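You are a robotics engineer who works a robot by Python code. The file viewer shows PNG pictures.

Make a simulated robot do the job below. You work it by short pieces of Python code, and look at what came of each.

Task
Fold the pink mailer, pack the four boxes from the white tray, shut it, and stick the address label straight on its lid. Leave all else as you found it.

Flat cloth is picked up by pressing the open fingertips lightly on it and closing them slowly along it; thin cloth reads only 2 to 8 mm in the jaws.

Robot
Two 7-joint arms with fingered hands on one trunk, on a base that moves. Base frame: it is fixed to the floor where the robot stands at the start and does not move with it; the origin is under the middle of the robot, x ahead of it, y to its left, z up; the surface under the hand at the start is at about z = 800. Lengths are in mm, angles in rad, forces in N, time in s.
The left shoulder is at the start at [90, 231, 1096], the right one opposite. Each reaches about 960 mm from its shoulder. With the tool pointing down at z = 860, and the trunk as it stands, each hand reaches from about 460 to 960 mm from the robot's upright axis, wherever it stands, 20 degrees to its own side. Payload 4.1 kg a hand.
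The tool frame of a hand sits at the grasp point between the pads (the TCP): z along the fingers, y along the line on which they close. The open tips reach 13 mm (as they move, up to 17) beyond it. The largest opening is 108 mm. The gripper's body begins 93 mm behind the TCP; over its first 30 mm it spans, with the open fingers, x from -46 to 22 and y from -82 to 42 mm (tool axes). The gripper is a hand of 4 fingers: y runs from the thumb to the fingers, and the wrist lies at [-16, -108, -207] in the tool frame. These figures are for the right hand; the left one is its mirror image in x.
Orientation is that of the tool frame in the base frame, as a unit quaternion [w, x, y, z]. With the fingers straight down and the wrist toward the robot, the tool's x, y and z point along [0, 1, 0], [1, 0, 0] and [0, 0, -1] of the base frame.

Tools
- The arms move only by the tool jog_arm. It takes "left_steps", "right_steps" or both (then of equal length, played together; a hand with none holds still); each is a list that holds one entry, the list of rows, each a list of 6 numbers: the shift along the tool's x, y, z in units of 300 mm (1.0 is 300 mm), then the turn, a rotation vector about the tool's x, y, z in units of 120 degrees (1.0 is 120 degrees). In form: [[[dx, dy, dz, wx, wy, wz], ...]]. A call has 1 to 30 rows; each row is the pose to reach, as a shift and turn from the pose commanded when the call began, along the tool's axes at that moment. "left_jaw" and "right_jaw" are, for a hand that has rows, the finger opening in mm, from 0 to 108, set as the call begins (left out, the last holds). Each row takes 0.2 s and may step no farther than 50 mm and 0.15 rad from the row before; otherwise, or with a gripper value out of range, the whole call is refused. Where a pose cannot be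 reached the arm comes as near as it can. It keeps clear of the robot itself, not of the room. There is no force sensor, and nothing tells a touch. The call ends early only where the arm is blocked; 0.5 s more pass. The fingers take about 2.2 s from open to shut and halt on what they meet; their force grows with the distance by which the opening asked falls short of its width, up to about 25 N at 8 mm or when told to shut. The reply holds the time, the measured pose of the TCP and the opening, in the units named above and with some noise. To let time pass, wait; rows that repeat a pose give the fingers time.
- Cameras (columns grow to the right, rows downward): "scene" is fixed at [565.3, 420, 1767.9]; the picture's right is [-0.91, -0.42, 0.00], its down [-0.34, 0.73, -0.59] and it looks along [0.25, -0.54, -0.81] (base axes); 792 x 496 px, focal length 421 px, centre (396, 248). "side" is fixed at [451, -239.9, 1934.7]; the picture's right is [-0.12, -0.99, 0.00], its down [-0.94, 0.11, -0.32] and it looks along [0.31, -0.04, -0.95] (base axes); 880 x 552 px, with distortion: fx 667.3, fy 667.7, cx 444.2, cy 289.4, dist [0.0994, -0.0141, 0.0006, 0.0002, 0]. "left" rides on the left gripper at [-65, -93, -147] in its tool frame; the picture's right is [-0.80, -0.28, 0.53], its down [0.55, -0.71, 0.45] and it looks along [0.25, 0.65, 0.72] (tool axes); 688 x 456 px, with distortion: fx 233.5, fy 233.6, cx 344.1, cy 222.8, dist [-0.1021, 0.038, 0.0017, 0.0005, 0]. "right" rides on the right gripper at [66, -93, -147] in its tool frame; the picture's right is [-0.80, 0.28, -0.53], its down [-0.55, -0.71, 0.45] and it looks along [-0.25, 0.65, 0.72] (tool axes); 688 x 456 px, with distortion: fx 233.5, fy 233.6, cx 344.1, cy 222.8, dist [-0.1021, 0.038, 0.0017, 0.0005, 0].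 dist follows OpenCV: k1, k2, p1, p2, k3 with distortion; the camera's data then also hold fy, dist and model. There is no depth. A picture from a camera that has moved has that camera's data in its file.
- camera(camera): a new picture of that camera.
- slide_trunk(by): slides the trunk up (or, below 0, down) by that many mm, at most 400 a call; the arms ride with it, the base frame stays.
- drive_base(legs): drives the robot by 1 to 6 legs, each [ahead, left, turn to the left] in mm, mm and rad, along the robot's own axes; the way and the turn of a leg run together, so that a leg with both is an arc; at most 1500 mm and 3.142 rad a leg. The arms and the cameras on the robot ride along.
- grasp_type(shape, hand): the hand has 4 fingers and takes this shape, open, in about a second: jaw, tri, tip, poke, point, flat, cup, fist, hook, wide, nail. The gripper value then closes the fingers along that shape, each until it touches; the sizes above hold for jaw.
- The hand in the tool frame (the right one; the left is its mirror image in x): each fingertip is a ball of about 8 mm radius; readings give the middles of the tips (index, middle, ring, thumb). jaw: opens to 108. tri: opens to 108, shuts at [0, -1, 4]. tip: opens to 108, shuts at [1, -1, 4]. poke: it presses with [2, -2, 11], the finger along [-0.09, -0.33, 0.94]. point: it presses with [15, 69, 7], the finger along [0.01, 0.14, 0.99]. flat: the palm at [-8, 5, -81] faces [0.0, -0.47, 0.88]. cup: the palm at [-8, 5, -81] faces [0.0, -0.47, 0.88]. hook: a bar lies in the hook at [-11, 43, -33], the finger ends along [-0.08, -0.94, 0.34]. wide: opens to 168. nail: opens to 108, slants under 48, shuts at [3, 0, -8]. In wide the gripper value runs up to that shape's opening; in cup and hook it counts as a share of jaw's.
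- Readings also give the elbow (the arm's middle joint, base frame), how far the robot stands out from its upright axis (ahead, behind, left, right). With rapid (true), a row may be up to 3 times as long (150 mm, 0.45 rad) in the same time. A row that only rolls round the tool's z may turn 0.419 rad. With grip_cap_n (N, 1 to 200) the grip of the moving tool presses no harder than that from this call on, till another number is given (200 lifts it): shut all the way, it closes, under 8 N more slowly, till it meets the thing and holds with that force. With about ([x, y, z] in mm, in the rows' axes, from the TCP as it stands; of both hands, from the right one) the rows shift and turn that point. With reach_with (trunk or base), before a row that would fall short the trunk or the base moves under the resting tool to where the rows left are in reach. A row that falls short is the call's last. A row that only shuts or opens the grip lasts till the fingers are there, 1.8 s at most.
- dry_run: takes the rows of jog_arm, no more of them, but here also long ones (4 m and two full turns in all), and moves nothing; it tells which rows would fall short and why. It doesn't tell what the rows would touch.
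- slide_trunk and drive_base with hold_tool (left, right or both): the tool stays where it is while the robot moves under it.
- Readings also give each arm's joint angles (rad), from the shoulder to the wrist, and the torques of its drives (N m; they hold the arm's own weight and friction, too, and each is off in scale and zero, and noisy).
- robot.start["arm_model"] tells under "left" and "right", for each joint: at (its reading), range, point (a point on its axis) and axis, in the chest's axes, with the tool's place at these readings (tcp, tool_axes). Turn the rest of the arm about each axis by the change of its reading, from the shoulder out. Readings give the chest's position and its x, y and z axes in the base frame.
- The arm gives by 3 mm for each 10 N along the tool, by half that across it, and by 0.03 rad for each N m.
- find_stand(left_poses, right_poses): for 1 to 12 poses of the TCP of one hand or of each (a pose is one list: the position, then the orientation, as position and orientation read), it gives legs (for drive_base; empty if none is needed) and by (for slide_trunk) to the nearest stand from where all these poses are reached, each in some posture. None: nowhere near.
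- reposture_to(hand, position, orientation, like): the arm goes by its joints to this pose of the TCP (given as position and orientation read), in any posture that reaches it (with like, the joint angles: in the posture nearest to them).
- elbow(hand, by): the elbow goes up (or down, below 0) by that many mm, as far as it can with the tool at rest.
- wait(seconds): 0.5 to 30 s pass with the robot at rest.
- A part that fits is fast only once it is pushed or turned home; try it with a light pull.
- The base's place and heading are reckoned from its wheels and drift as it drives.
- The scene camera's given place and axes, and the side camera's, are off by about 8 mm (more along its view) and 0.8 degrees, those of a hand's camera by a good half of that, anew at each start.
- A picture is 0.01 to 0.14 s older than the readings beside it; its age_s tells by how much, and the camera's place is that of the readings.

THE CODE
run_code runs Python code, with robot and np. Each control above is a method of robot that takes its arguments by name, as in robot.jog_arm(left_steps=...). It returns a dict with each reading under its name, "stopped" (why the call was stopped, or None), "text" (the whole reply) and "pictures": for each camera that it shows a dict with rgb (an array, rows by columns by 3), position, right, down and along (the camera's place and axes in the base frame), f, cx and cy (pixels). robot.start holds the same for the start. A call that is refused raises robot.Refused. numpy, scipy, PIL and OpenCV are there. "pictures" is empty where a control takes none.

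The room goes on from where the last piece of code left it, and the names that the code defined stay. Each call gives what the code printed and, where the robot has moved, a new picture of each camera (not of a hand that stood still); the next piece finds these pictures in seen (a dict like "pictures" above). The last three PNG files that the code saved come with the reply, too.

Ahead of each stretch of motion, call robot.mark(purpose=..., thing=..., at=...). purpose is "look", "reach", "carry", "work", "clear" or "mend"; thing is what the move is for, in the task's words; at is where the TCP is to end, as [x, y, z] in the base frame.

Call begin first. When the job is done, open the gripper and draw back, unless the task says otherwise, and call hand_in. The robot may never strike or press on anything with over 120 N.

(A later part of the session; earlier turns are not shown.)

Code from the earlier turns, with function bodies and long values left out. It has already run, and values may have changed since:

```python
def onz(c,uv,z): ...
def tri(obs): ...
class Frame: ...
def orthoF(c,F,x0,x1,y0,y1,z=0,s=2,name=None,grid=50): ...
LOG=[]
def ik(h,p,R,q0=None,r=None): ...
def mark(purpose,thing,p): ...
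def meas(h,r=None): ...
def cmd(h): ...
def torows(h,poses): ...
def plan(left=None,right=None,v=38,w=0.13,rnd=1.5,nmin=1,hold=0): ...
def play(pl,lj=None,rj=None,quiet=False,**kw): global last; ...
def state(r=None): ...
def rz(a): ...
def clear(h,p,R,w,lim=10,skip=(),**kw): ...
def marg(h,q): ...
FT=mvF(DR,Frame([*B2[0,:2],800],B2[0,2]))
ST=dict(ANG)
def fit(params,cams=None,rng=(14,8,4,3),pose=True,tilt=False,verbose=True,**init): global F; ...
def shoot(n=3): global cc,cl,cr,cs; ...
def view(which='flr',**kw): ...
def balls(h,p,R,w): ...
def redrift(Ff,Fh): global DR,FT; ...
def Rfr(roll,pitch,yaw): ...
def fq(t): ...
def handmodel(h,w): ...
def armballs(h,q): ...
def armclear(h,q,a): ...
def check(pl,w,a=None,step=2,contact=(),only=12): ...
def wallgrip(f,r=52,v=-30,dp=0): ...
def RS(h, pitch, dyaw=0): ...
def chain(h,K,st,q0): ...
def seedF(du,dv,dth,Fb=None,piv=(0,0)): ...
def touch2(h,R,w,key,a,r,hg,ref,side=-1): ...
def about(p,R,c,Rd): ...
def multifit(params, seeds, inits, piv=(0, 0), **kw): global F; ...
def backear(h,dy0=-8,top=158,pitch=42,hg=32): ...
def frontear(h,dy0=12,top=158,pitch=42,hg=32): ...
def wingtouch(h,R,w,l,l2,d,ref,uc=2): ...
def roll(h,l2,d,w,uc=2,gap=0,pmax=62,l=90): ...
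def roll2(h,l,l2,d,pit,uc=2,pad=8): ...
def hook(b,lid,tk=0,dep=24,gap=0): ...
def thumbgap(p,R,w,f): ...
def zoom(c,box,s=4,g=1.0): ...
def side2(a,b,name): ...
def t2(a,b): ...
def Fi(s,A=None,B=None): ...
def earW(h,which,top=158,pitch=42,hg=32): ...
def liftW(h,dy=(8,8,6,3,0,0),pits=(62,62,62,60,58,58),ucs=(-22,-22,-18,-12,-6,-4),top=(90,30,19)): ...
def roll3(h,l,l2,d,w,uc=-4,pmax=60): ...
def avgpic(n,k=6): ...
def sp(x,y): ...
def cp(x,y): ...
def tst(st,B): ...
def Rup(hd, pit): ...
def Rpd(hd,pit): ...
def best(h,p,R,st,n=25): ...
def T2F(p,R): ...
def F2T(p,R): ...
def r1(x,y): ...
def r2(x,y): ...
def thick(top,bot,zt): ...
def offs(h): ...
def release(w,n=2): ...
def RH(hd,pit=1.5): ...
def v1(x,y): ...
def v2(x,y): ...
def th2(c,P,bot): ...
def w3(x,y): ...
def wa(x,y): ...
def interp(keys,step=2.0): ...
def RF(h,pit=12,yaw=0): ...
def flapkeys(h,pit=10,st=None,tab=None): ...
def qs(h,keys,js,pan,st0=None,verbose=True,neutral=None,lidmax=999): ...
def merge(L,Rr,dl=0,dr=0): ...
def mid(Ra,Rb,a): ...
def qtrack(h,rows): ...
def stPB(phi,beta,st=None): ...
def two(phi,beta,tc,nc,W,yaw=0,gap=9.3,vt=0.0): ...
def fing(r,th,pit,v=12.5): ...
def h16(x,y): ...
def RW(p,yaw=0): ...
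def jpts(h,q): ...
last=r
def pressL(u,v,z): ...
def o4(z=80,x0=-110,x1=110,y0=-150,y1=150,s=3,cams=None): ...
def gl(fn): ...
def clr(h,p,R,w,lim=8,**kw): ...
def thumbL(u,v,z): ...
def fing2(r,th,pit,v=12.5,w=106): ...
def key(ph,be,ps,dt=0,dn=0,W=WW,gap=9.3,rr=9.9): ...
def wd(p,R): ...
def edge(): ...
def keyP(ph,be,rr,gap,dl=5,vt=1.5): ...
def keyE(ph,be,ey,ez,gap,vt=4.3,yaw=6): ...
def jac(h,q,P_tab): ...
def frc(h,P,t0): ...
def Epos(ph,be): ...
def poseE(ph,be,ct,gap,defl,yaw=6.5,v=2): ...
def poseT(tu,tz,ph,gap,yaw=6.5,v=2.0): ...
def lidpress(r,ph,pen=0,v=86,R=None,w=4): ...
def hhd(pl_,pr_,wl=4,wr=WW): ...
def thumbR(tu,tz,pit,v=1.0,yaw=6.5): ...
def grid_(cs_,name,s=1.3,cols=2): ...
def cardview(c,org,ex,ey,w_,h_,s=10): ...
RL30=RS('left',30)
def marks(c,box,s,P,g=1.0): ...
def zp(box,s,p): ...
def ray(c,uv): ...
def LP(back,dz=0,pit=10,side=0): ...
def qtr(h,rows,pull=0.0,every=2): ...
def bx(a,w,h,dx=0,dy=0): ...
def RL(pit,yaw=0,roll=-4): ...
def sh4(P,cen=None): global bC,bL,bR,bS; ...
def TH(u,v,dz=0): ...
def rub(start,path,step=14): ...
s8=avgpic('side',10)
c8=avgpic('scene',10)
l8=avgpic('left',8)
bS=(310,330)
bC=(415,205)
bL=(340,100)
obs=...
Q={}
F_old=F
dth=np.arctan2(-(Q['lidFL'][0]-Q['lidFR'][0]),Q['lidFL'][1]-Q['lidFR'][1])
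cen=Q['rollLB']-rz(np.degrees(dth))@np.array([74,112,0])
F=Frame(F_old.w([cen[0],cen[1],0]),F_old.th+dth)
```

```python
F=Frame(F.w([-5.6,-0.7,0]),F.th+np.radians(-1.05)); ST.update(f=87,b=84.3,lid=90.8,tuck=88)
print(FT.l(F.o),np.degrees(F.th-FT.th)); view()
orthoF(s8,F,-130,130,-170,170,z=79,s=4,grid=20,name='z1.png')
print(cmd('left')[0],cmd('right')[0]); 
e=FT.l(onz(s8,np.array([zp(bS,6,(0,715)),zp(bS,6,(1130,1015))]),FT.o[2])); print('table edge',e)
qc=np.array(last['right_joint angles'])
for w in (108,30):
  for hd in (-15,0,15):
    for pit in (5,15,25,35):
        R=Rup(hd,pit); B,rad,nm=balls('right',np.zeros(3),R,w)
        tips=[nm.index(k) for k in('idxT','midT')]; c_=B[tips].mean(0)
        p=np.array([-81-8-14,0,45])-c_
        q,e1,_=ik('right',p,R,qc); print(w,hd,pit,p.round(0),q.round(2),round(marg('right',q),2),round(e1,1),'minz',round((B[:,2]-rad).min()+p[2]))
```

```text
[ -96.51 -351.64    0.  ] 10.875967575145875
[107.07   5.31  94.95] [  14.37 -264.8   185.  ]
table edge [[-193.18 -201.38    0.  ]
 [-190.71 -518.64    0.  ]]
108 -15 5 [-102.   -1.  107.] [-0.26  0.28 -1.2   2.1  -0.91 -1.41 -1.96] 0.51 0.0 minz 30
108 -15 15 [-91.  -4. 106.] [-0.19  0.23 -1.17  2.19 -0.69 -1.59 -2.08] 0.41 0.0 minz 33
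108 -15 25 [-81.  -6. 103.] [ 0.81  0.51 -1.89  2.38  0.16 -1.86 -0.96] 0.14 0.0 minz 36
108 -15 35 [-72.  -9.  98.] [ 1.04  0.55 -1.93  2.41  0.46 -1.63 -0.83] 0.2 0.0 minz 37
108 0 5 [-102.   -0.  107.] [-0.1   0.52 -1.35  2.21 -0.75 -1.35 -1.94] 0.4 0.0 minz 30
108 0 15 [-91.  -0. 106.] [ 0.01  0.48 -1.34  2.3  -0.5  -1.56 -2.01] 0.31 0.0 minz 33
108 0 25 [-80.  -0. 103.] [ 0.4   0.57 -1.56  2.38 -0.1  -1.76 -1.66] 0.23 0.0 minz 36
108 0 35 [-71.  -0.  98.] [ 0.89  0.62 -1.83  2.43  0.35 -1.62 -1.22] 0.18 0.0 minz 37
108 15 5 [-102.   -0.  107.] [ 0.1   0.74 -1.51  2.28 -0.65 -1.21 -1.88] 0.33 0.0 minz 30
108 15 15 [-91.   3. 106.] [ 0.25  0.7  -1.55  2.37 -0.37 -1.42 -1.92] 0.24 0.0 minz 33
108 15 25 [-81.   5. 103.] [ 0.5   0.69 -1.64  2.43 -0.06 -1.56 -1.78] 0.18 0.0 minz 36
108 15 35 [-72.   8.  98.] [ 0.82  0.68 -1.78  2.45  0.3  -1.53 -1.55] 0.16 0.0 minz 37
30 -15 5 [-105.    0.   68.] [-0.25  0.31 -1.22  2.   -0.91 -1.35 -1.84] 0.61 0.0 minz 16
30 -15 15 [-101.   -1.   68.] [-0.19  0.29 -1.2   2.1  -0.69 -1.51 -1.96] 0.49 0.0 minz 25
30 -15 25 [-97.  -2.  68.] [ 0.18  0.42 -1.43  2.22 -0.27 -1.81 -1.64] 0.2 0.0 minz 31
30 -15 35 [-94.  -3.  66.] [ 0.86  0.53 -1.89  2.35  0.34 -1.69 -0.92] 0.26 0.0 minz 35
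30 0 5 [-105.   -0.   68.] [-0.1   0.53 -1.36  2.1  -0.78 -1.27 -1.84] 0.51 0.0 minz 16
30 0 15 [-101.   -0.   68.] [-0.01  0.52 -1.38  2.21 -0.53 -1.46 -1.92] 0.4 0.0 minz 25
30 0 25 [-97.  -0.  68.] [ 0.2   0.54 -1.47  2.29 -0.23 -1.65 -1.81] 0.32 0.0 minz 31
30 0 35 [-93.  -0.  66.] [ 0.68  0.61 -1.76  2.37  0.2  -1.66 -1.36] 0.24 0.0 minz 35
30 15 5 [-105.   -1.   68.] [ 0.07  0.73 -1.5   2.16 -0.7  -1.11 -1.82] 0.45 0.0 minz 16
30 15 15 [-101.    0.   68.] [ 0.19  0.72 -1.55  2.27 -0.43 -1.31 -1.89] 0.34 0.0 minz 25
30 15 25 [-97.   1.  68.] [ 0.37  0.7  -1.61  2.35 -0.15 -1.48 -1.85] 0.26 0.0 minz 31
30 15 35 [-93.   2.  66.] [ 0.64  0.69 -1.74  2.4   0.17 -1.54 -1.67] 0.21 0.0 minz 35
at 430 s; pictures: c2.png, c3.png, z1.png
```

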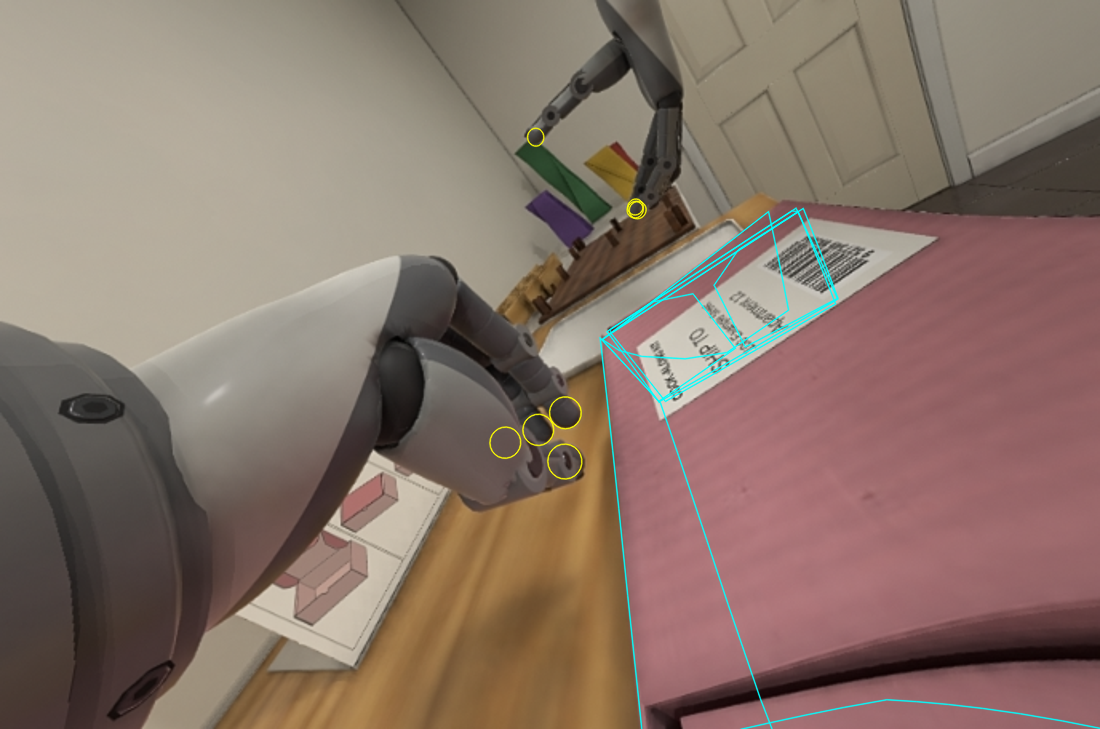

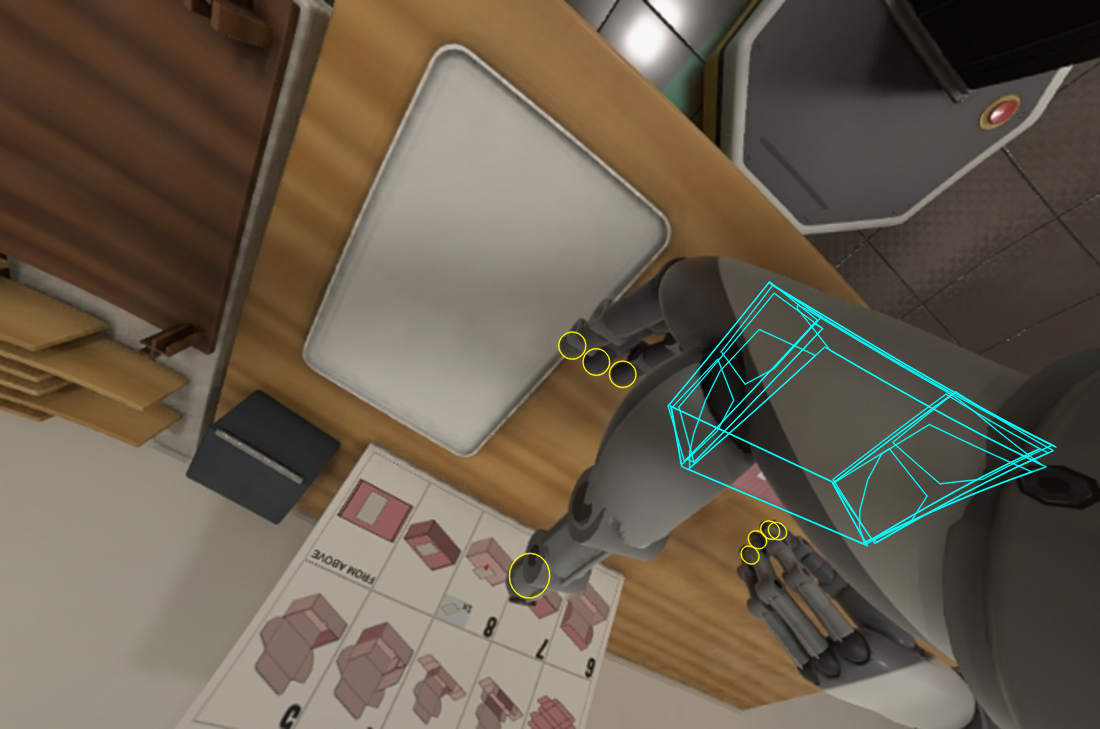

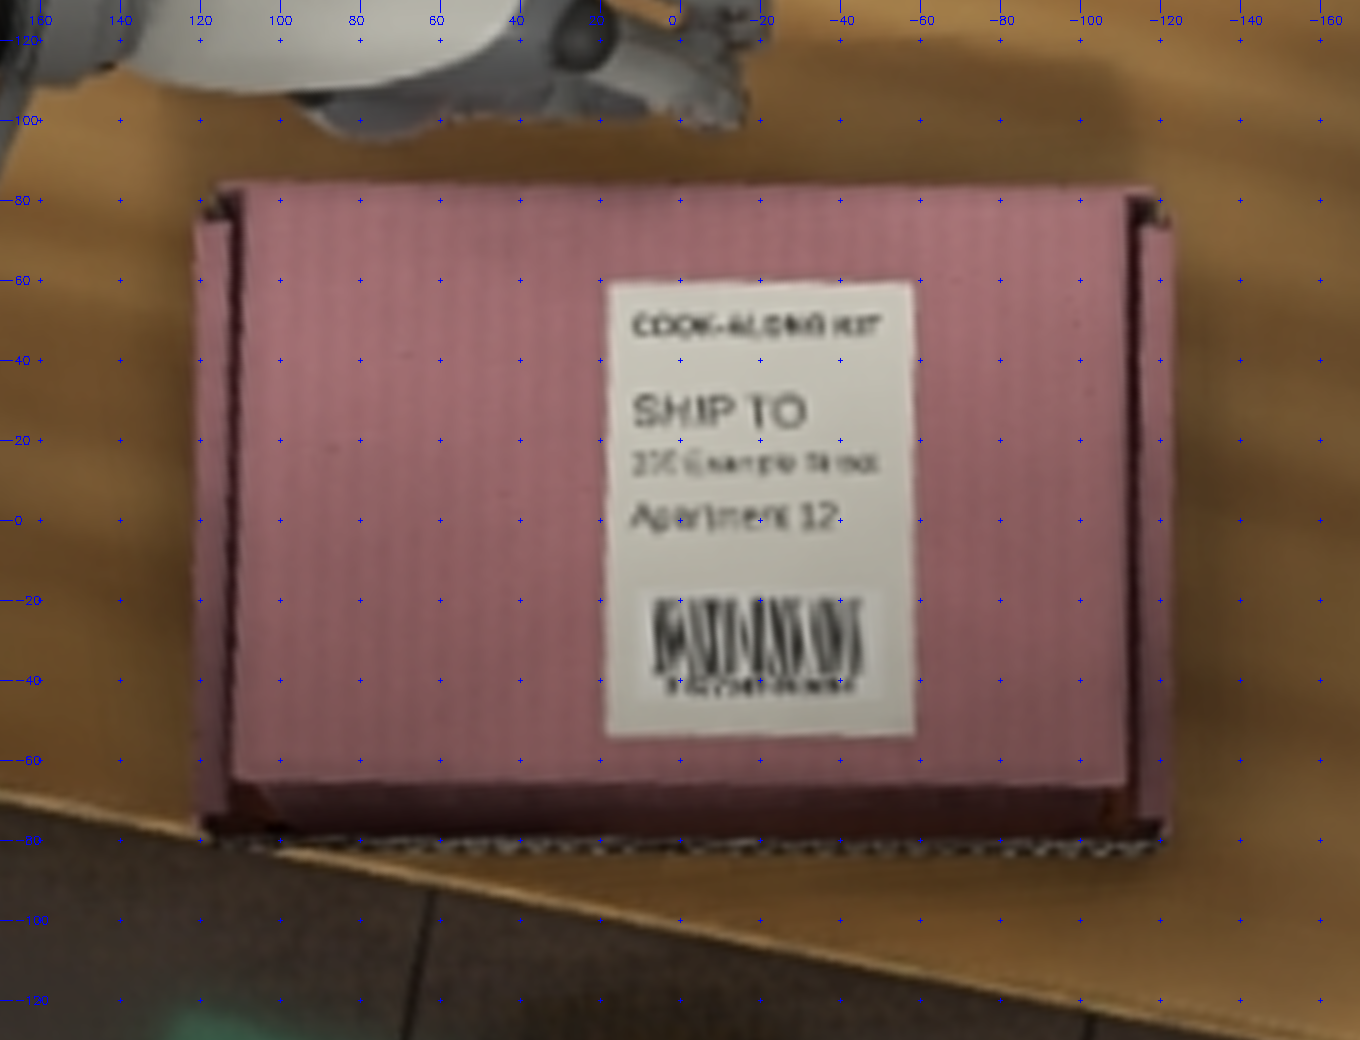

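```python
S=70
STf=dict(ST,b=90.5,lid=90)
for dy in (0,-15):
    R=RS('left',30,dy); B,rad,nm=balls('left',np.zeros(3),R,4)
    for z in (58,66):
        P_=B+[0,0,z]; low=P_[:,2]-rad*0.3<80
        i=np.argmin(np.where(low,P_[:,0]-rad,1e9)); p=np.array([77-(P_[i,0]-rad[i]),-P_[i,1],z])
        print(dy,z,nm[i],P_[i].round(1),p.round(1),clear('left',p,R,4,lim=10,**STf))
Rq=Rup(0,20); B,rad,nm=balls('right',np.zeros(3),Rq,108)
for k in('idxT','midT','ringT','thT'): print(k,B[nm.index(k)].round(1))
pRq=np.array([-81-8-14,0,48])-B[[nm.index('idxT'),nm.index('midT')]].mean(0); print(pRq)
pR=plan(right=[((-70,-200,160),mid(cmd('right')[1],Rq,0.4),32),((-98,-110,122),mid(cmd('right')[1],Rq,0.8),30),((-94,-25,108),Rq,26),(pRq+[6,0,0],Rq,14)],rnd=2)['right']
for p,R in pR: print(p.round(0),clr('right',p,R,108,lim=25)[:3])
qtr('right',pR,pull=0.002);
```

```text
0 58 idx2 [ -9.  -12.9  77. ] [94.  12.9 58. ] ['idxT-b 1o', 'idx2-lid 1i']
0 66 idx3 [ -9.  -11.3  72.8] [94.  11.3 66. ] ['idxT-b 1o', 'idx2-lid 2o']
-15 58 idx2 [-12.  -10.2  77. ] [97.  10.2 58. ] ['idx2-b 1o', 'idx2-lid 1i']
-15 66 idx3 [-11.6  -8.6  72.8] [96.6  8.6 66. ] ['idx3-b 1o', 'idx2-lid 2o']
idxT [-17.4  -9.  -59.6]
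midT [-17.4  10.  -59.6]
ringT [-21.2  28.  -58.3]
thT [24.2  8.3 57.7]
[-85.55  -0.5  107.63]
[   8. -260.  183.] []
[  -9. -247.  178.] []
[ -32. -229.  171.] []
[ -54. -211.  164.] []
[ -71. -191.  156.] []
[ -80. -167.  146.] ['ringT-f 20o', 'ringT-fr 21o', 'ringT-r 21o']
[ -88. -142.  135.] ['ringT-f 18o', 'ringT-fr 19i', 'midT-r 21o']
[ -95. -117.  126.] ['midT-f 23o', 'midT-fr 25i']
[-97. -93. 119.] []
[-96. -69. 115.] []
[-95. -45. 111.] ['midT-f 25o']
[-92. -25. 109.] ['midT-f 22o']
[-86. -12. 108.] ['idxT-f 16o', 'idxT-tuck 23o']
[-81.  -3. 108.] ['idxT-f 11o', 'idxT-tuck 19o']
[-80.  -1. 108.] ['idxT-f 10o', 'idxT-tuck 17o']
right 0 [   8. -260.  183.] [ 1.19  1.34 -2.09  2.42  0.07 -1.04 -1.16] 0.19 0.0
right 2 [ -32. -229.  171.] [ 0.96  1.32 -1.96  2.49 -0.03 -1.18 -1.22] 0.12 4.8
right 4 [ -71. -191.  156.] [ 0.86  1.22 -2.01  2.49 -0.17 -1.32 -1.21] 0.12 25.5
right 6 [ -88. -142.  135.] [ 0.72  1.06 -1.94  2.49 -0.22 -1.47 -1.27] 0.12 17.8
right 8 [-97. -93. 119.] [ 0.57  0.9  -1.83  2.49 -0.24 -1.58 -1.39] 0.12 1.4
right 10 [-95. -45. 111.] [ 0.48  0.74 -1.73  2.44 -0.24 -1.67 -1.5 ] 0.17 0.0
right 12 [-86. -12. 108.] [ 0.42  0.62 -1.65  2.39 -0.23 -1.72 -1.6 ] 0.22 0.0
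right 14 [-80.  -1. 108.] [ 0.37  0.57 -1.58  2.36 -0.24 -1.72 -1.67] 0.25 0.0
at 430 s; pictures: none, as the robot has not moved
```

```python
Rq=Rup(0,14); B,rad,nm=balls('right',np.zeros(3),Rq,108)
cq=B[[nm.index('idxT'),nm.index('midT')]].mean(0); print(cq,(B[:,2]-rad).min())
def PQ(s,z=46): return np.array([-79.5-8+s,0,z])-cq     # s: how far the tips are past the front wall's face
R0=cmd('right')[1]
wR=[((-25,-235,125),mid(R0,Rq,0.4),30),((-85,-175,102),mid(R0,Rq,0.8),30),((-103,-90,102),Rq,30),((-98,-15,106),Rq,28),(PQ(-10),Rq,16),(PQ(S+1),Rq,14)]
pR=plan(right=wR,rnd=2)['right']
for p,R in pR[:16]: print(p.round(0),clr('right',p,R,108,lim=25)[:3])
qtr('right',pR,pull=0.002)
pLs=np.array([94+S,11,62.])
pL=plan(left=[((135,8,90),RL30,14),(pLs,RL30,14)],rnd=2)['left']
pl=merge(pL,pR); print(len(pR))
q=robot.dry_run(left_steps=[torows('left',pl['left'][:30])],right_steps=[torows('right',pl['right'][:30])]); print(q['text'])
print(hhd((pLs,RL30),pR[-1],4,108), F2T(pLs,RL30)[0])
```

```text
[-11.12   0.5  -61.13] -73.68350536177417
[  11. -262.  179.] []
[  -0. -254.  163.] []
[ -15. -243.  141.] []
[ -31. -228.  125.] []
[ -50. -210.  115.] []
[ -69. -191.  108.] []
[ -84. -168.  103.] ['ringT-f 22o', 'ringT-fr 22o', 'ringT-r 21o']
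[ -92. -142.  102.] ['ringT-f 20o', 'ringT-fr 20i', 'midT-r 20o']
[ -98. -114.  102.] ['midT-f 22o', 'idxT-fr 23o', 'idxT-r 24o']
[-101.  -86.  102.] []
[-101.  -60.  104.] ['idxT-f 25o']
[-99. -34. 105.] ['idxT-f 23o']
[-94. -13. 106.] ['idxT-f 18o', 'idxT-tuck 25o']
[-84.  -3. 107.] ['idxT-f 8o', 'idxT-tuck 15o']
[-72.  -1. 107.] ['idxT-f -4o', 'idxT-tuck 3o']
[-59.  -1. 107.] ['ring3-f -9o', 'idxT-tuck -8i']
right 0 [  11. -262.  179.] [ 1.18  1.34 -2.09  2.41  0.05 -1.03 -1.16] 0.2 0.0
right 2 [ -15. -243.  141.] [ 0.9   1.29 -1.92  2.38 -0.1  -1.09 -1.22] 0.23 0.0
right 4 [ -50. -210.  115.] [ 0.67  1.22 -1.83  2.38 -0.26 -1.17 -1.28] 0.23 0.0
right 6 [ -84. -168.  103.] [ 0.49  1.13 -1.76  2.39 -0.39 -1.27 -1.37] 0.22 0.0
right 8 [ -98. -114.  102.] [ 0.38  0.97 -1.7   2.4  -0.43 -1.41 -1.49] 0.21 0.0
right 10 [-101.  -60.  104.] [ 0.29  0.78 -1.63  2.38 -0.45 -1.54 -1.62] 0.23 0.0
right 12 [-94. -13. 106.] [ 0.22  0.61 -1.56  2.33 -0.45 -1.62 -1.74] 0.28 0.0
right 14 [-72.  -1. 107.] [ 0.2   0.54 -1.47  2.29 -0.42 -1.61 -1.82] 0.32 0.0
right 16 [-45.  -1. 107.] [ 0.23  0.52 -1.42  2.26 -0.36 -1.59 -1.84] 0.35 0.0
right 18 [-19.  -1. 107.] [ 0.28  0.51 -1.37  2.22 -0.3  -1.57 -1.85] 0.39 0.0
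right 20 [ -5.  -1. 107.] [ 0.3   0.5  -1.35  2.2  -0.27 -1.56 -1.86] 0.41 0.0
21
every row is in reach
left fingertips at the last pose, as now bent (base frame): [[776.0, -223.0, 862.0], [793.0, -226.0, 862.0], [810.0, -228.0, 867.0], [787.0, -204.0, 851.0]]
right fingertips at the last pose, as now bent (base frame): [[605.0, -202.0, 847.0], [608.0, -185.0, 846.0], [607.0, -166.0, 847.0], [635.0, -191.0, 966.0]]
(120.2, 'idx1', 'thT') [  62.47 -309.89   62.  ]
at 430 s; pictures: scene, side
```

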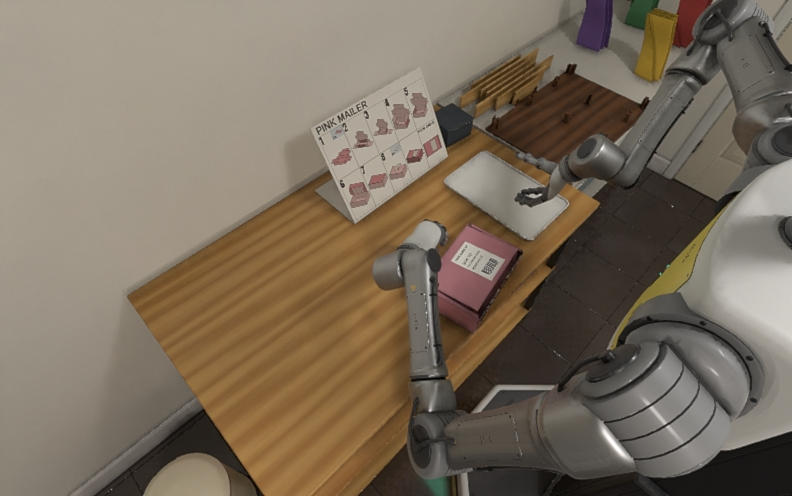

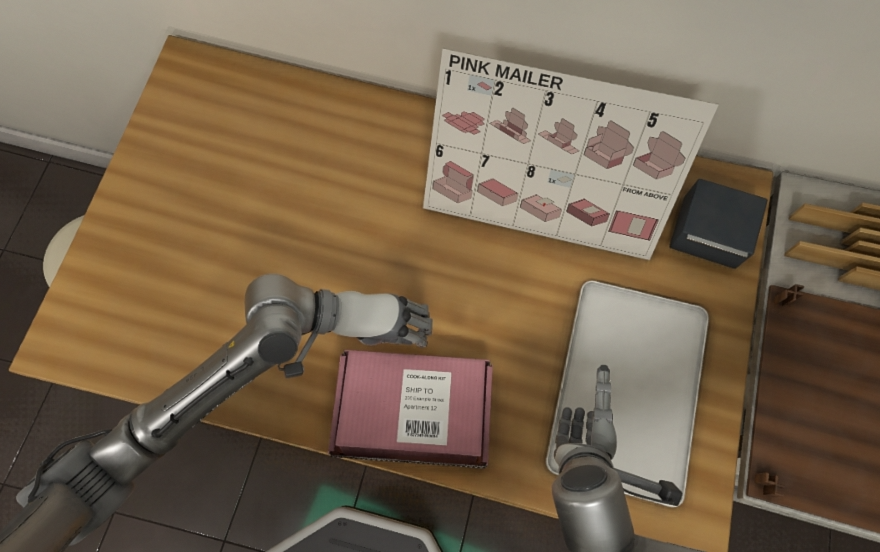

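```python
mark('mend','pink mailer',pR[-1][0])
r=play(pl,quiet=True); state()
F_prev=F
r8=avgpic('right',6); s8=avgpic('side',6); c8=avgpic('scene',6); l8=avgpic('left',6)
o4(79,-40,190,-150,150,3,cams=[s8,r8,l8,c8])
```

```text
left at [163.95   9.77  61.  ] off [-0.05 -1.23 -1.  ] rot [ 0.03 -0.27  0.33] w 5.0 
   q [ 0.46  0.32 -0.5   1.51  1.42 -0.95 -1.02] tq [16.57  0.61  3.52 10.44  0.93 -0.27  0.34] 
   tips [[-9.2, 9.4, 4.2], [9.7, 10.4, 5.5], [27.2, 10.6, -0.5], [-0.3, -11.7, 3.0]]
right at [ -5.62   1.63 107.4 ] off [-0.24  2.13  0.27] rot [-0.01  0.58  0.21] w 104.5 
   q [ 0.86  0.59 -1.9   2.26 -0.06 -1.61 -1.21] tq [16.03  3.91  7.88  6.21 -2.03 -0.54 -0.16] 
   tips [[9.1, 62.3, 3.4], [-10.0, 63.5, 3.3], [-26.7, 62.3, -0.1], [-7.2, -60.1, 2.0]]
at 435 s; pictures: scene, right, left, side, z1.png, z2.png
```

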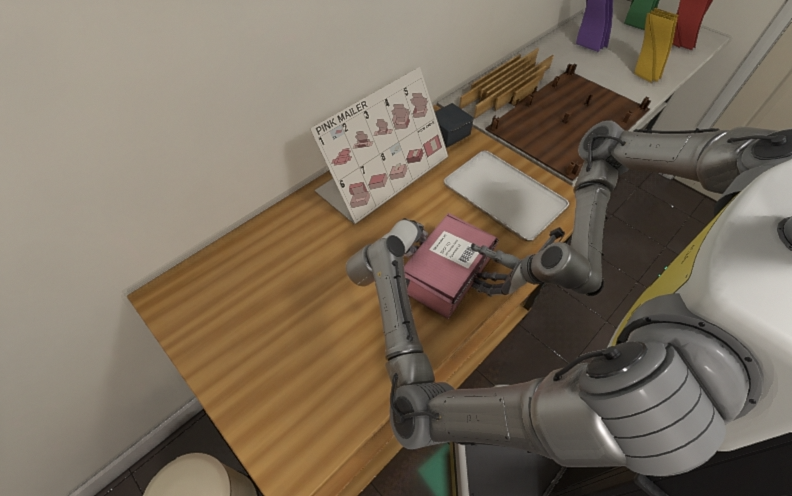

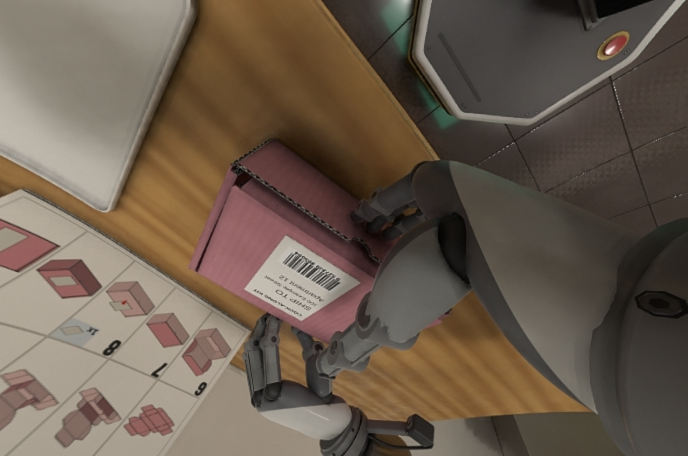

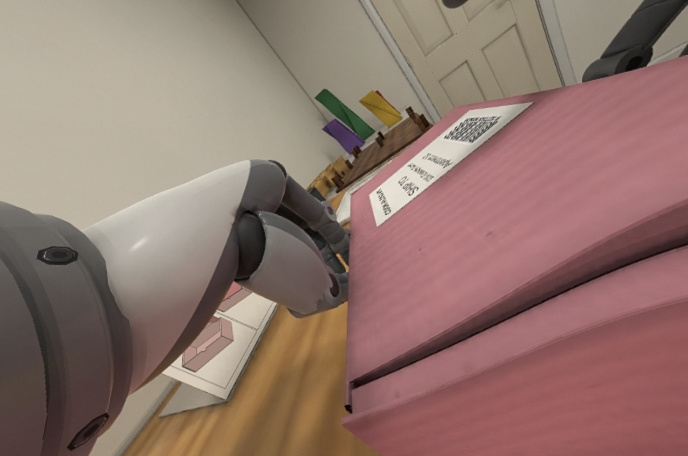

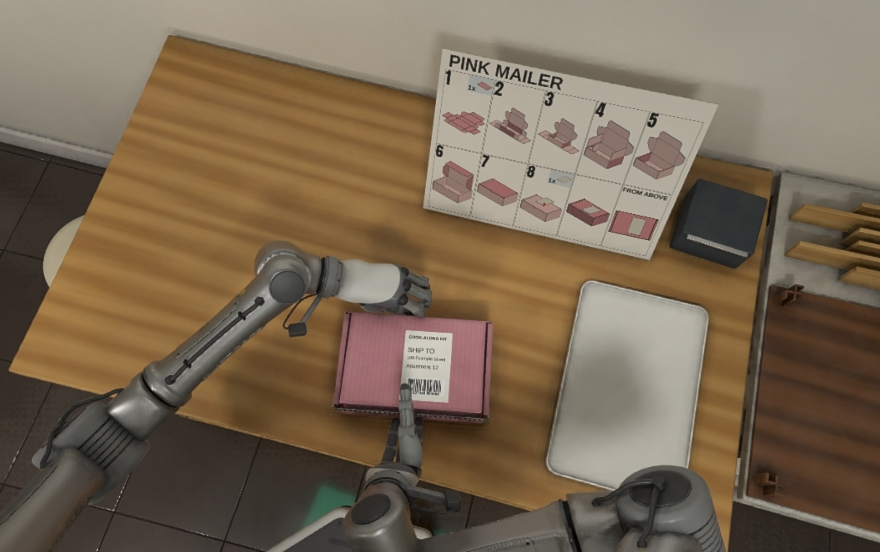

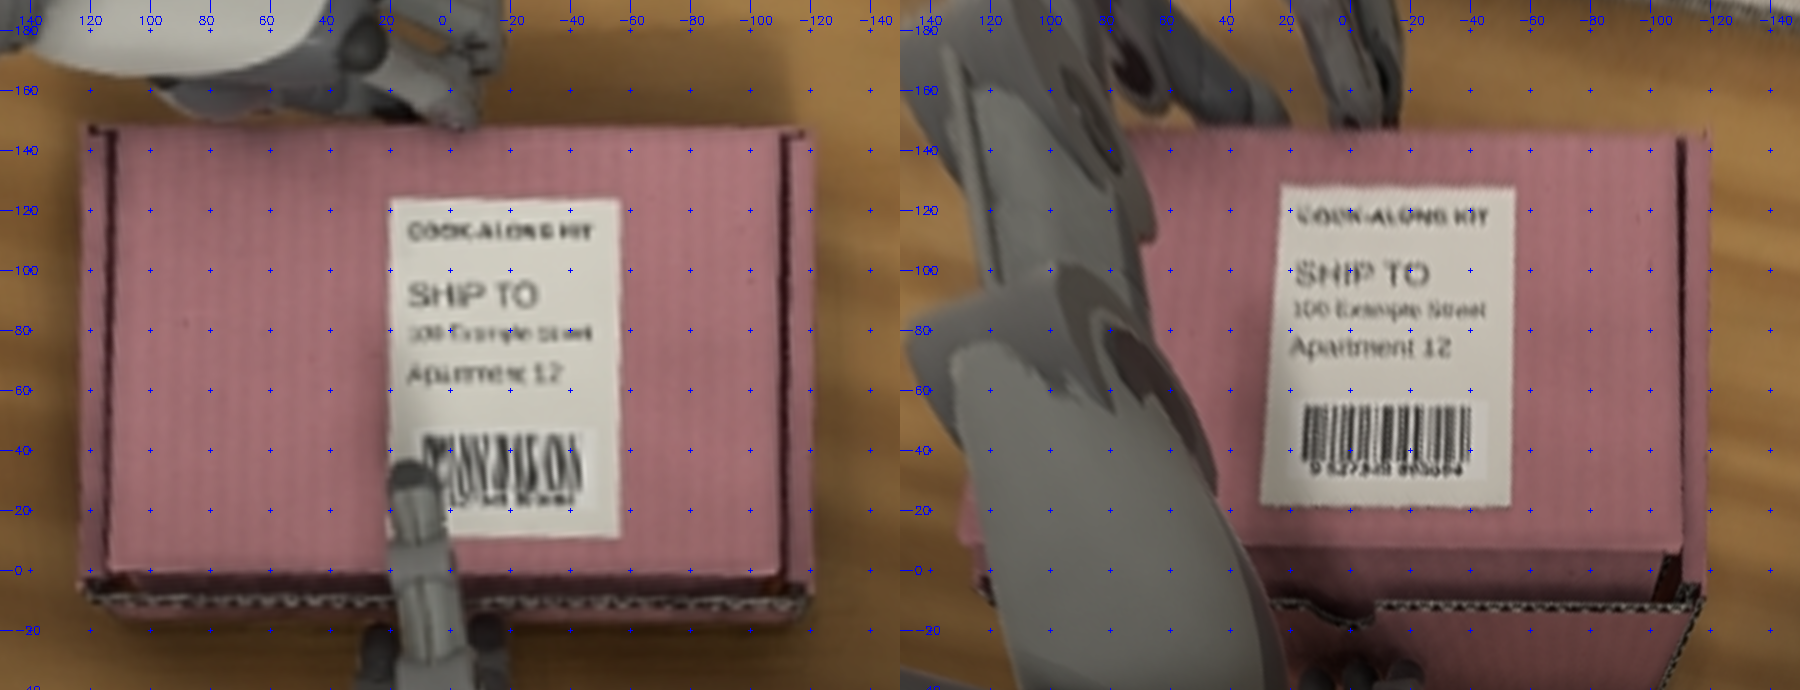

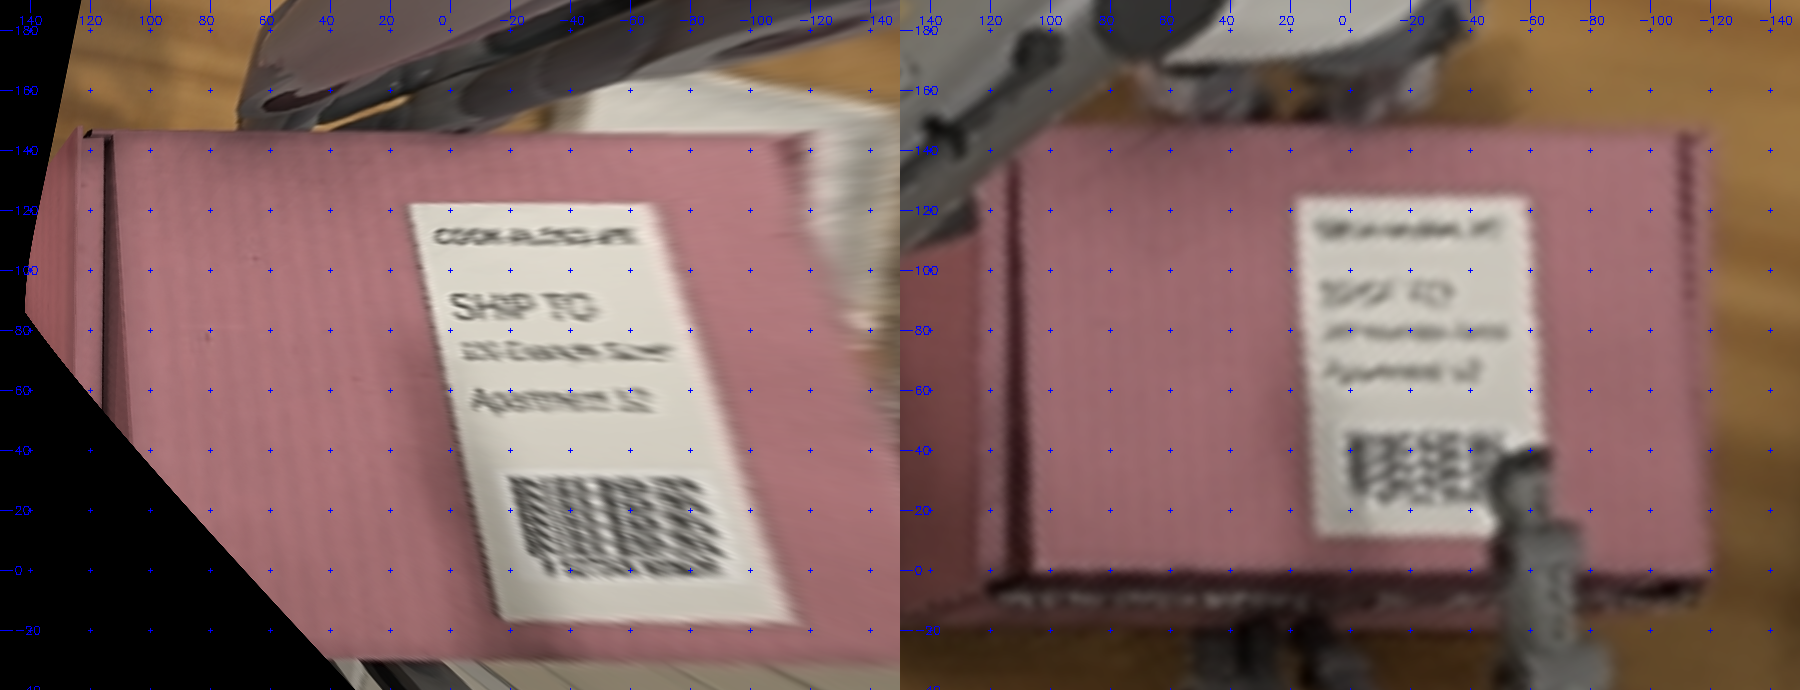

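```python
tqR=np.array(last['right_joint torques']); tqL=np.array(last['left_joint torques'])
mark('mend','pink mailer',PQ(S+7))
r=play(plan(right=[(PQ(S+7),Rq,4)]),quiet=True); state()
frc('left',meas('left')[0]+[-17,-11,5],tqL)
r8=avgpic('right',6); s8=avgpic('side',6); c8=avgpic('scene',6); l8=avgpic('left',6)
o4(79,-40,190,-150,150,3,cams=[s8,r8,l8,c8])
```

```text
left at [164.24   9.82  61.3 ] off [ 0.24 -1.18 -0.7 ] rot [ 0.02 -0.24  0.44] w 4.7 
   q [ 0.46  0.32 -0.5   1.51  1.42 -0.95 -1.02] tq [15.89  0.42  2.75 10.41  1.14 -0.65  0.37] 
   tips [[-8.6, 10.1, 4.3], [9.7, 10.4, 5.5], [27.2, 10.6, -0.5], [-0.3, -11.7, 3.0]]
right at [ -0.76   2.87 106.1 ] off [-1.38  3.37 -1.03] rot [0.01 0.99 0.15] w 103.0 
   q [ 0.87  0.59 -1.9   2.25 -0.04 -1.59 -1.21] tq [17.11  4.22  8.52  5.33 -2.29 -0.58 -0.15] 
   tips [[8.4, 61.1, 3.7], [-9.4, 61.2, 4.2], [-26.7, 62.3, -0.1], [-7.2, -60.1, 2.0]]
left force on the thing [-1.6  0.2 -0.3] res [ 0.09  0.11 -0.07 -0.03  0.02  0.01 -0.01]
at 436 s; pictures: scene, right, side, z1.png, z2.png
```

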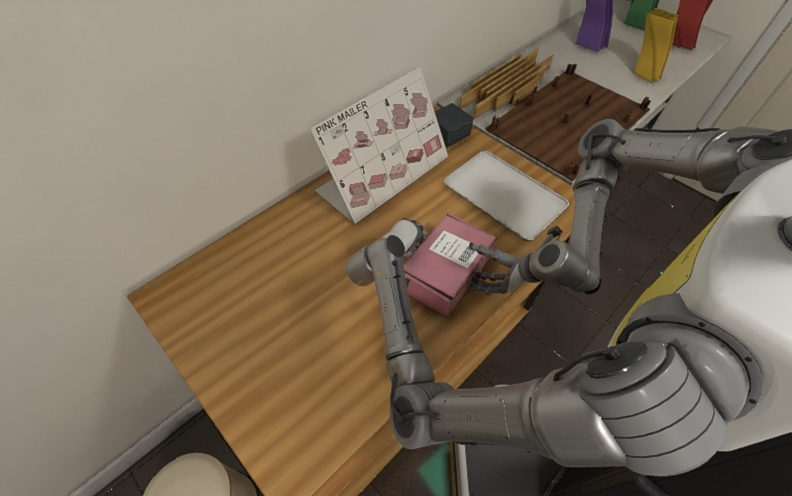

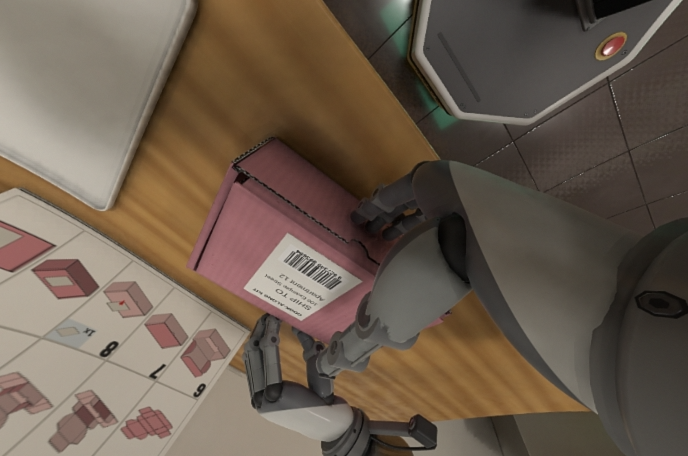

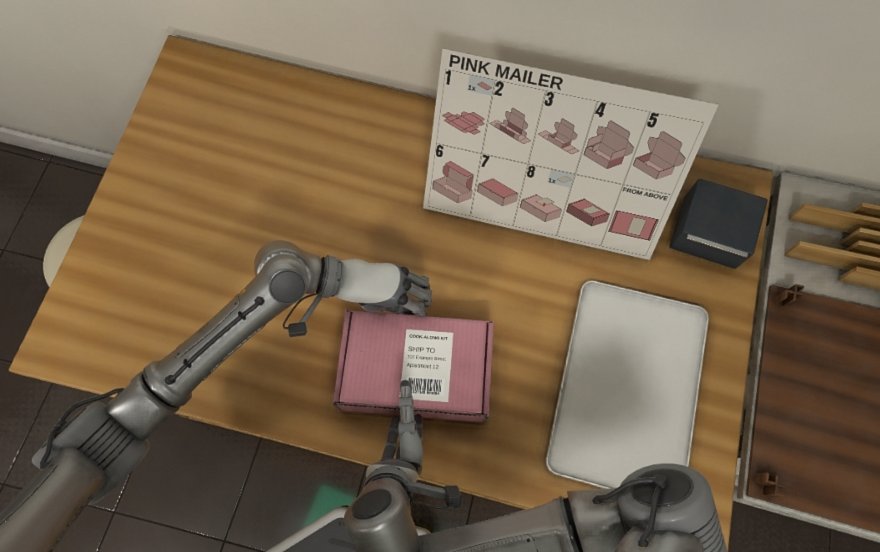

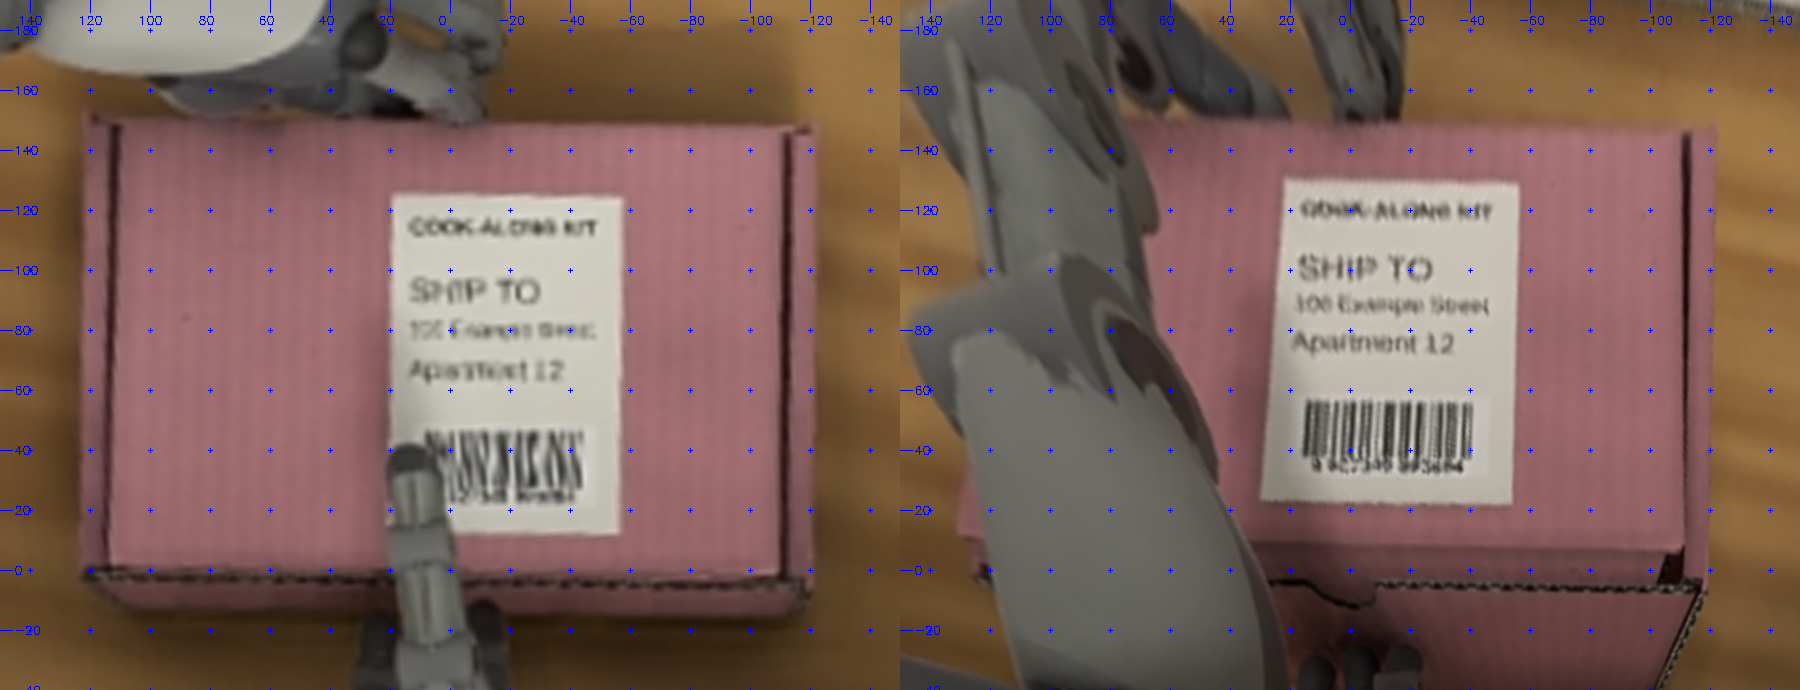

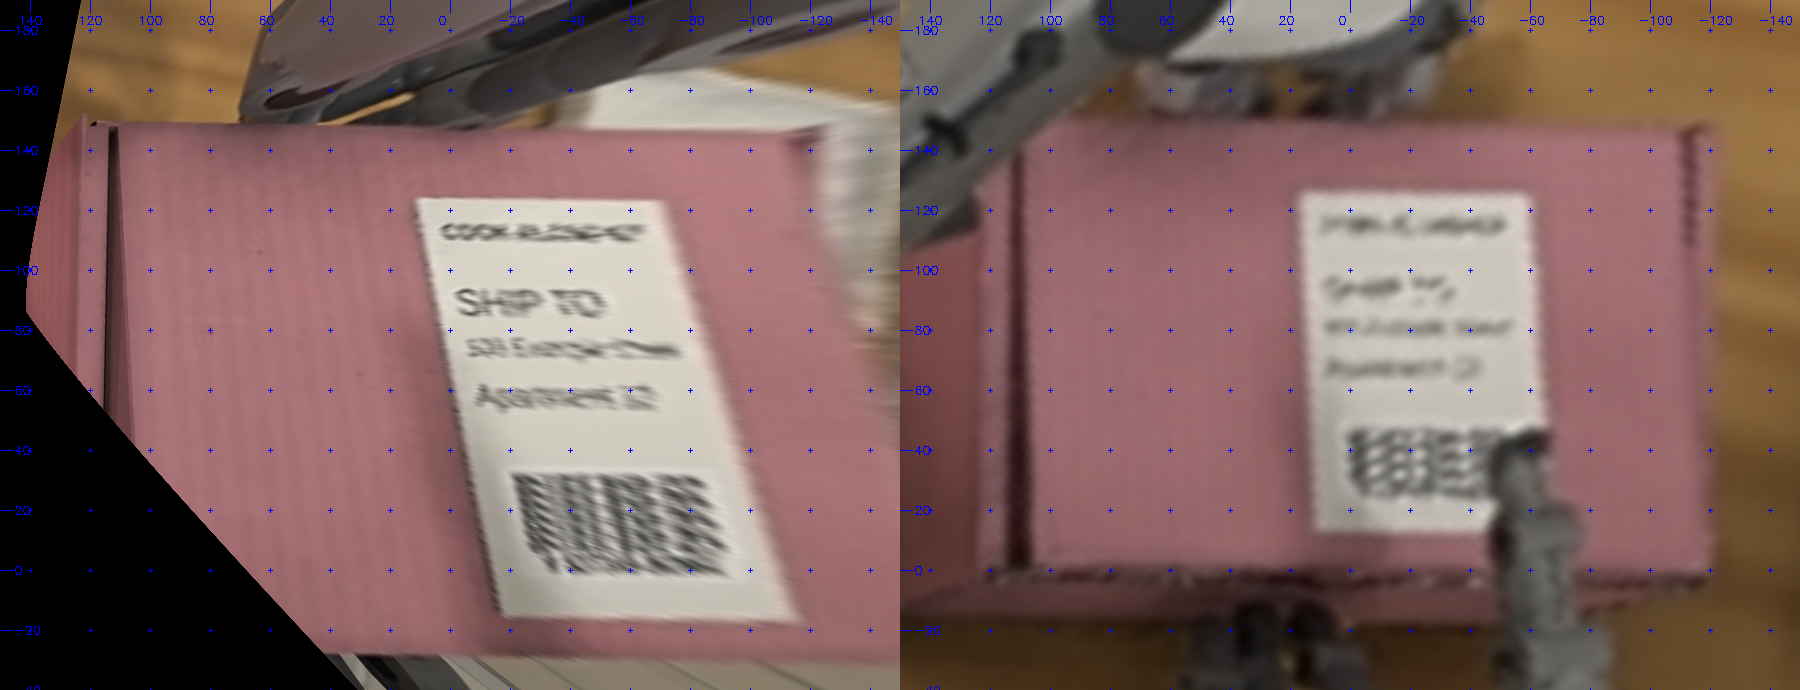

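```python
F=Frame(F.w([72.3,1.5,0]),F.th+np.radians(-0.45)); ST.update(f=90,b=89,lid=86,tuck=90)
print(FT.l(F.o),cmd('left')[0],cmd('right')[0])
pc,Rc=cmd('right'); pl_,Rl_=cmd('left')
pR=plan(right=[(pc+[-20,0,0],Rc,14),(pc+[-88,0,0],Rc,24)])['right']
def TP(u,v,z): return np.array([u+1.0,v-7.8,z])
pL=plan(left=[(pl_+[4,0,14],Rl_,14),(pl_+[2,-4,52],RL30,22),((50,-15,124),RL30,26),(TP(-50,-49,126),RL30,28),(TP(-54,-49,110),RL30,10),(TP(-55.5,-49,89.5),RL30,6)],rnd=1.5)['left']
pl=merge(pL,pR)
for i,(p,R) in enumerate(pL): print(i,p.round(0),clr('left',p,R,4,lim=8)[:3],hhd(pl['left'][i],pl['right'][i],4,108))
q=robot.dry_run(left_steps=[torows('left',pl['left'][:30])],right_steps=[torows('right',pl['right'][:30])]); print(q['text'])
```

```text
[ -25.79 -336.52    0.  ] [91.62 10.22 62.  ] [-71.66  -2.56 107.13]
0 [93. 10. 66.] ['idx3-b -2o', 'idx3-lid -0i'] (119.5, 'idx1', 'thT')
1 [95. 10. 80.] ['idxT-b -0o', 'idxT-lid -0o'] (134.0, 'idx1', 'thT')
2 [94.  8. 99.] [] (153.2, 'idx1', 'thT')
3 [ 86.   3. 114.] [] (168.2, 'idx1', 'thT')
4 [ 66.  -7. 120.] [] (169.1, 'cam', 'thT')
5 [ 44. -18. 124.] [] (152.5, 'cam', 'thT')
6 [ 20. -28. 125.] [] (130.2, 'cam', 'thT')
7 [ -5. -38. 125.] [] (108.9, 'cam', 'thT')
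8 [-29. -48. 126.] [] (87.6, 'th1', 'thT')
9 [-47. -56. 123.] [] (69.1, 'th1', 'thT')
10 [-52. -57. 115.] ['thT-lid 8o'] (63.4, 'th1', 'thT')
11 [-53. -57. 108.] ['thT-lid 0o'] (61.2, 'th1', 'thT')
12 [-54. -57. 102.] ['thT-lid -6o', 'idxT-tuck 6i'] (59.8, 'palm', 'thT')
13 [-54. -57.  97.] ['thT-lid -8i', 'idxT-tuck 2i'] (57.8, 'palm', 'thT')
14 [-54. -57.  91.] ['th3-lid -9i', 'idxT-tuck -0i'] (56.3, 'palm', 'thT')
15 [-54. -57.  90.] ['idxT-lid -9i', 'idxT-tuck -0i'] (55.8, 'palm', 'thT')
every row is in reach
left fingertips at the last pose, as now bent (base frame): [[620.0, -263.0, 890.0], [637.0, -266.0, 889.0], [654.0, -268.0, 894.0], [630.0, -245.0, 880.0]]
right fingertips at the last pose, as now bent (base frame): [[525.0, -187.0, 847.0], [528.0, -169.0, 846.0], [527.0, -152.0, 847.0], [554.0, -177.0, 966.0]]
at 436 s; pictures: scene, side
```

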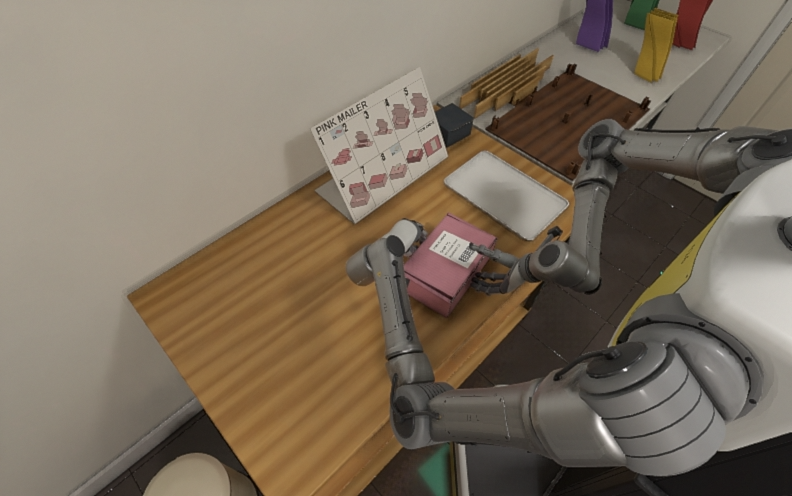

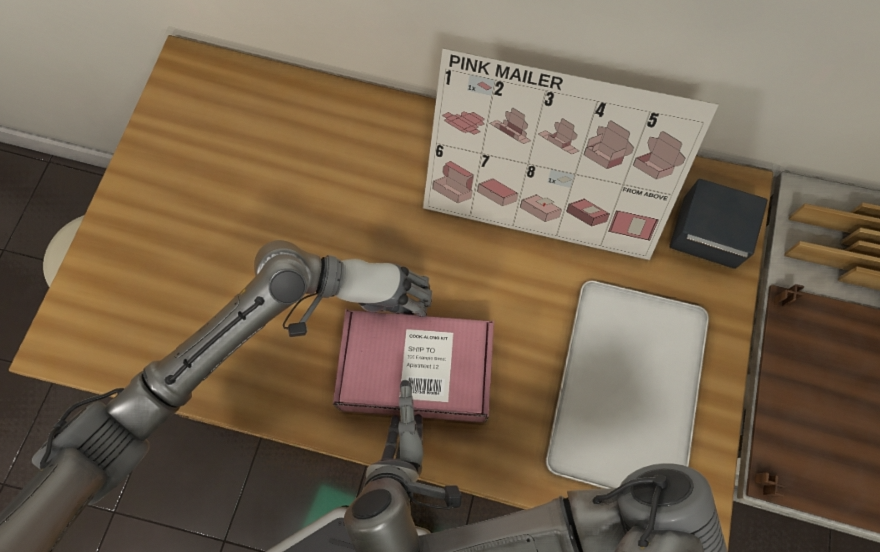

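```python
pL=plan(left=[(pl_+[8,0,6],Rl_,10),(pl_+[6,-4,52],RL30,22),((50,-15,124),RL30,26),(TP(-50,-49,126),RL30,28),(TP(-54,-49,110),RL30,10),(TP(-55,-49,89.5),RL30,6)],rnd=1.5)['left']
pl=merge(pL,pR)
mark('mend','pink mailer',pL[-1][0])
r=play(pl,quiet=True); state()
r8=avgpic('right',6); s8=avgpic('side',6); c8=avgpic('scene',6); l8=avgpic('left',6)
o4(79,-115,115,-150,150,3,cams=[s8,r8,l8,c8])
```

```text
left at [-55.64 -57.13  91.9 ] off [-1.64 -0.33  2.4 ] rot [ 0.08  0.02 -0.38] w 4.0 
   q [ 0.26  0.25 -0.7   1.92  1.   -0.9  -0.64] tq [ 8.29  0.39  1.11  4.62 -0.81 -0.87  0.09] 
   tips [[-9.2, 9.1, 3.3], [9.7, 10.4, 5.5], [27.2, 10.6, -0.5], [-0.7, -6.6, 2.2]]
right at [-159.97   -4.17  106.2 ] off [-0.3  -1.61 -0.93] rot [-0.03 -0.05  0.05] w 102.9 
   q [ 0.75  0.56 -2.04  2.35 -0.24 -1.78 -1.17] tq [10.72  2.02  4.38  8.35 -1.38 -0.19 -0.06] 
   tips [[9.0, 60.8, 3.4], [-9.4, 61.2, 4.2], [-26.7, 62.3, -0.1], [-7.2, -60.1, 2.0]]
at 440 s; pictures: scene, right, left, side, z1.png, z2.png
```

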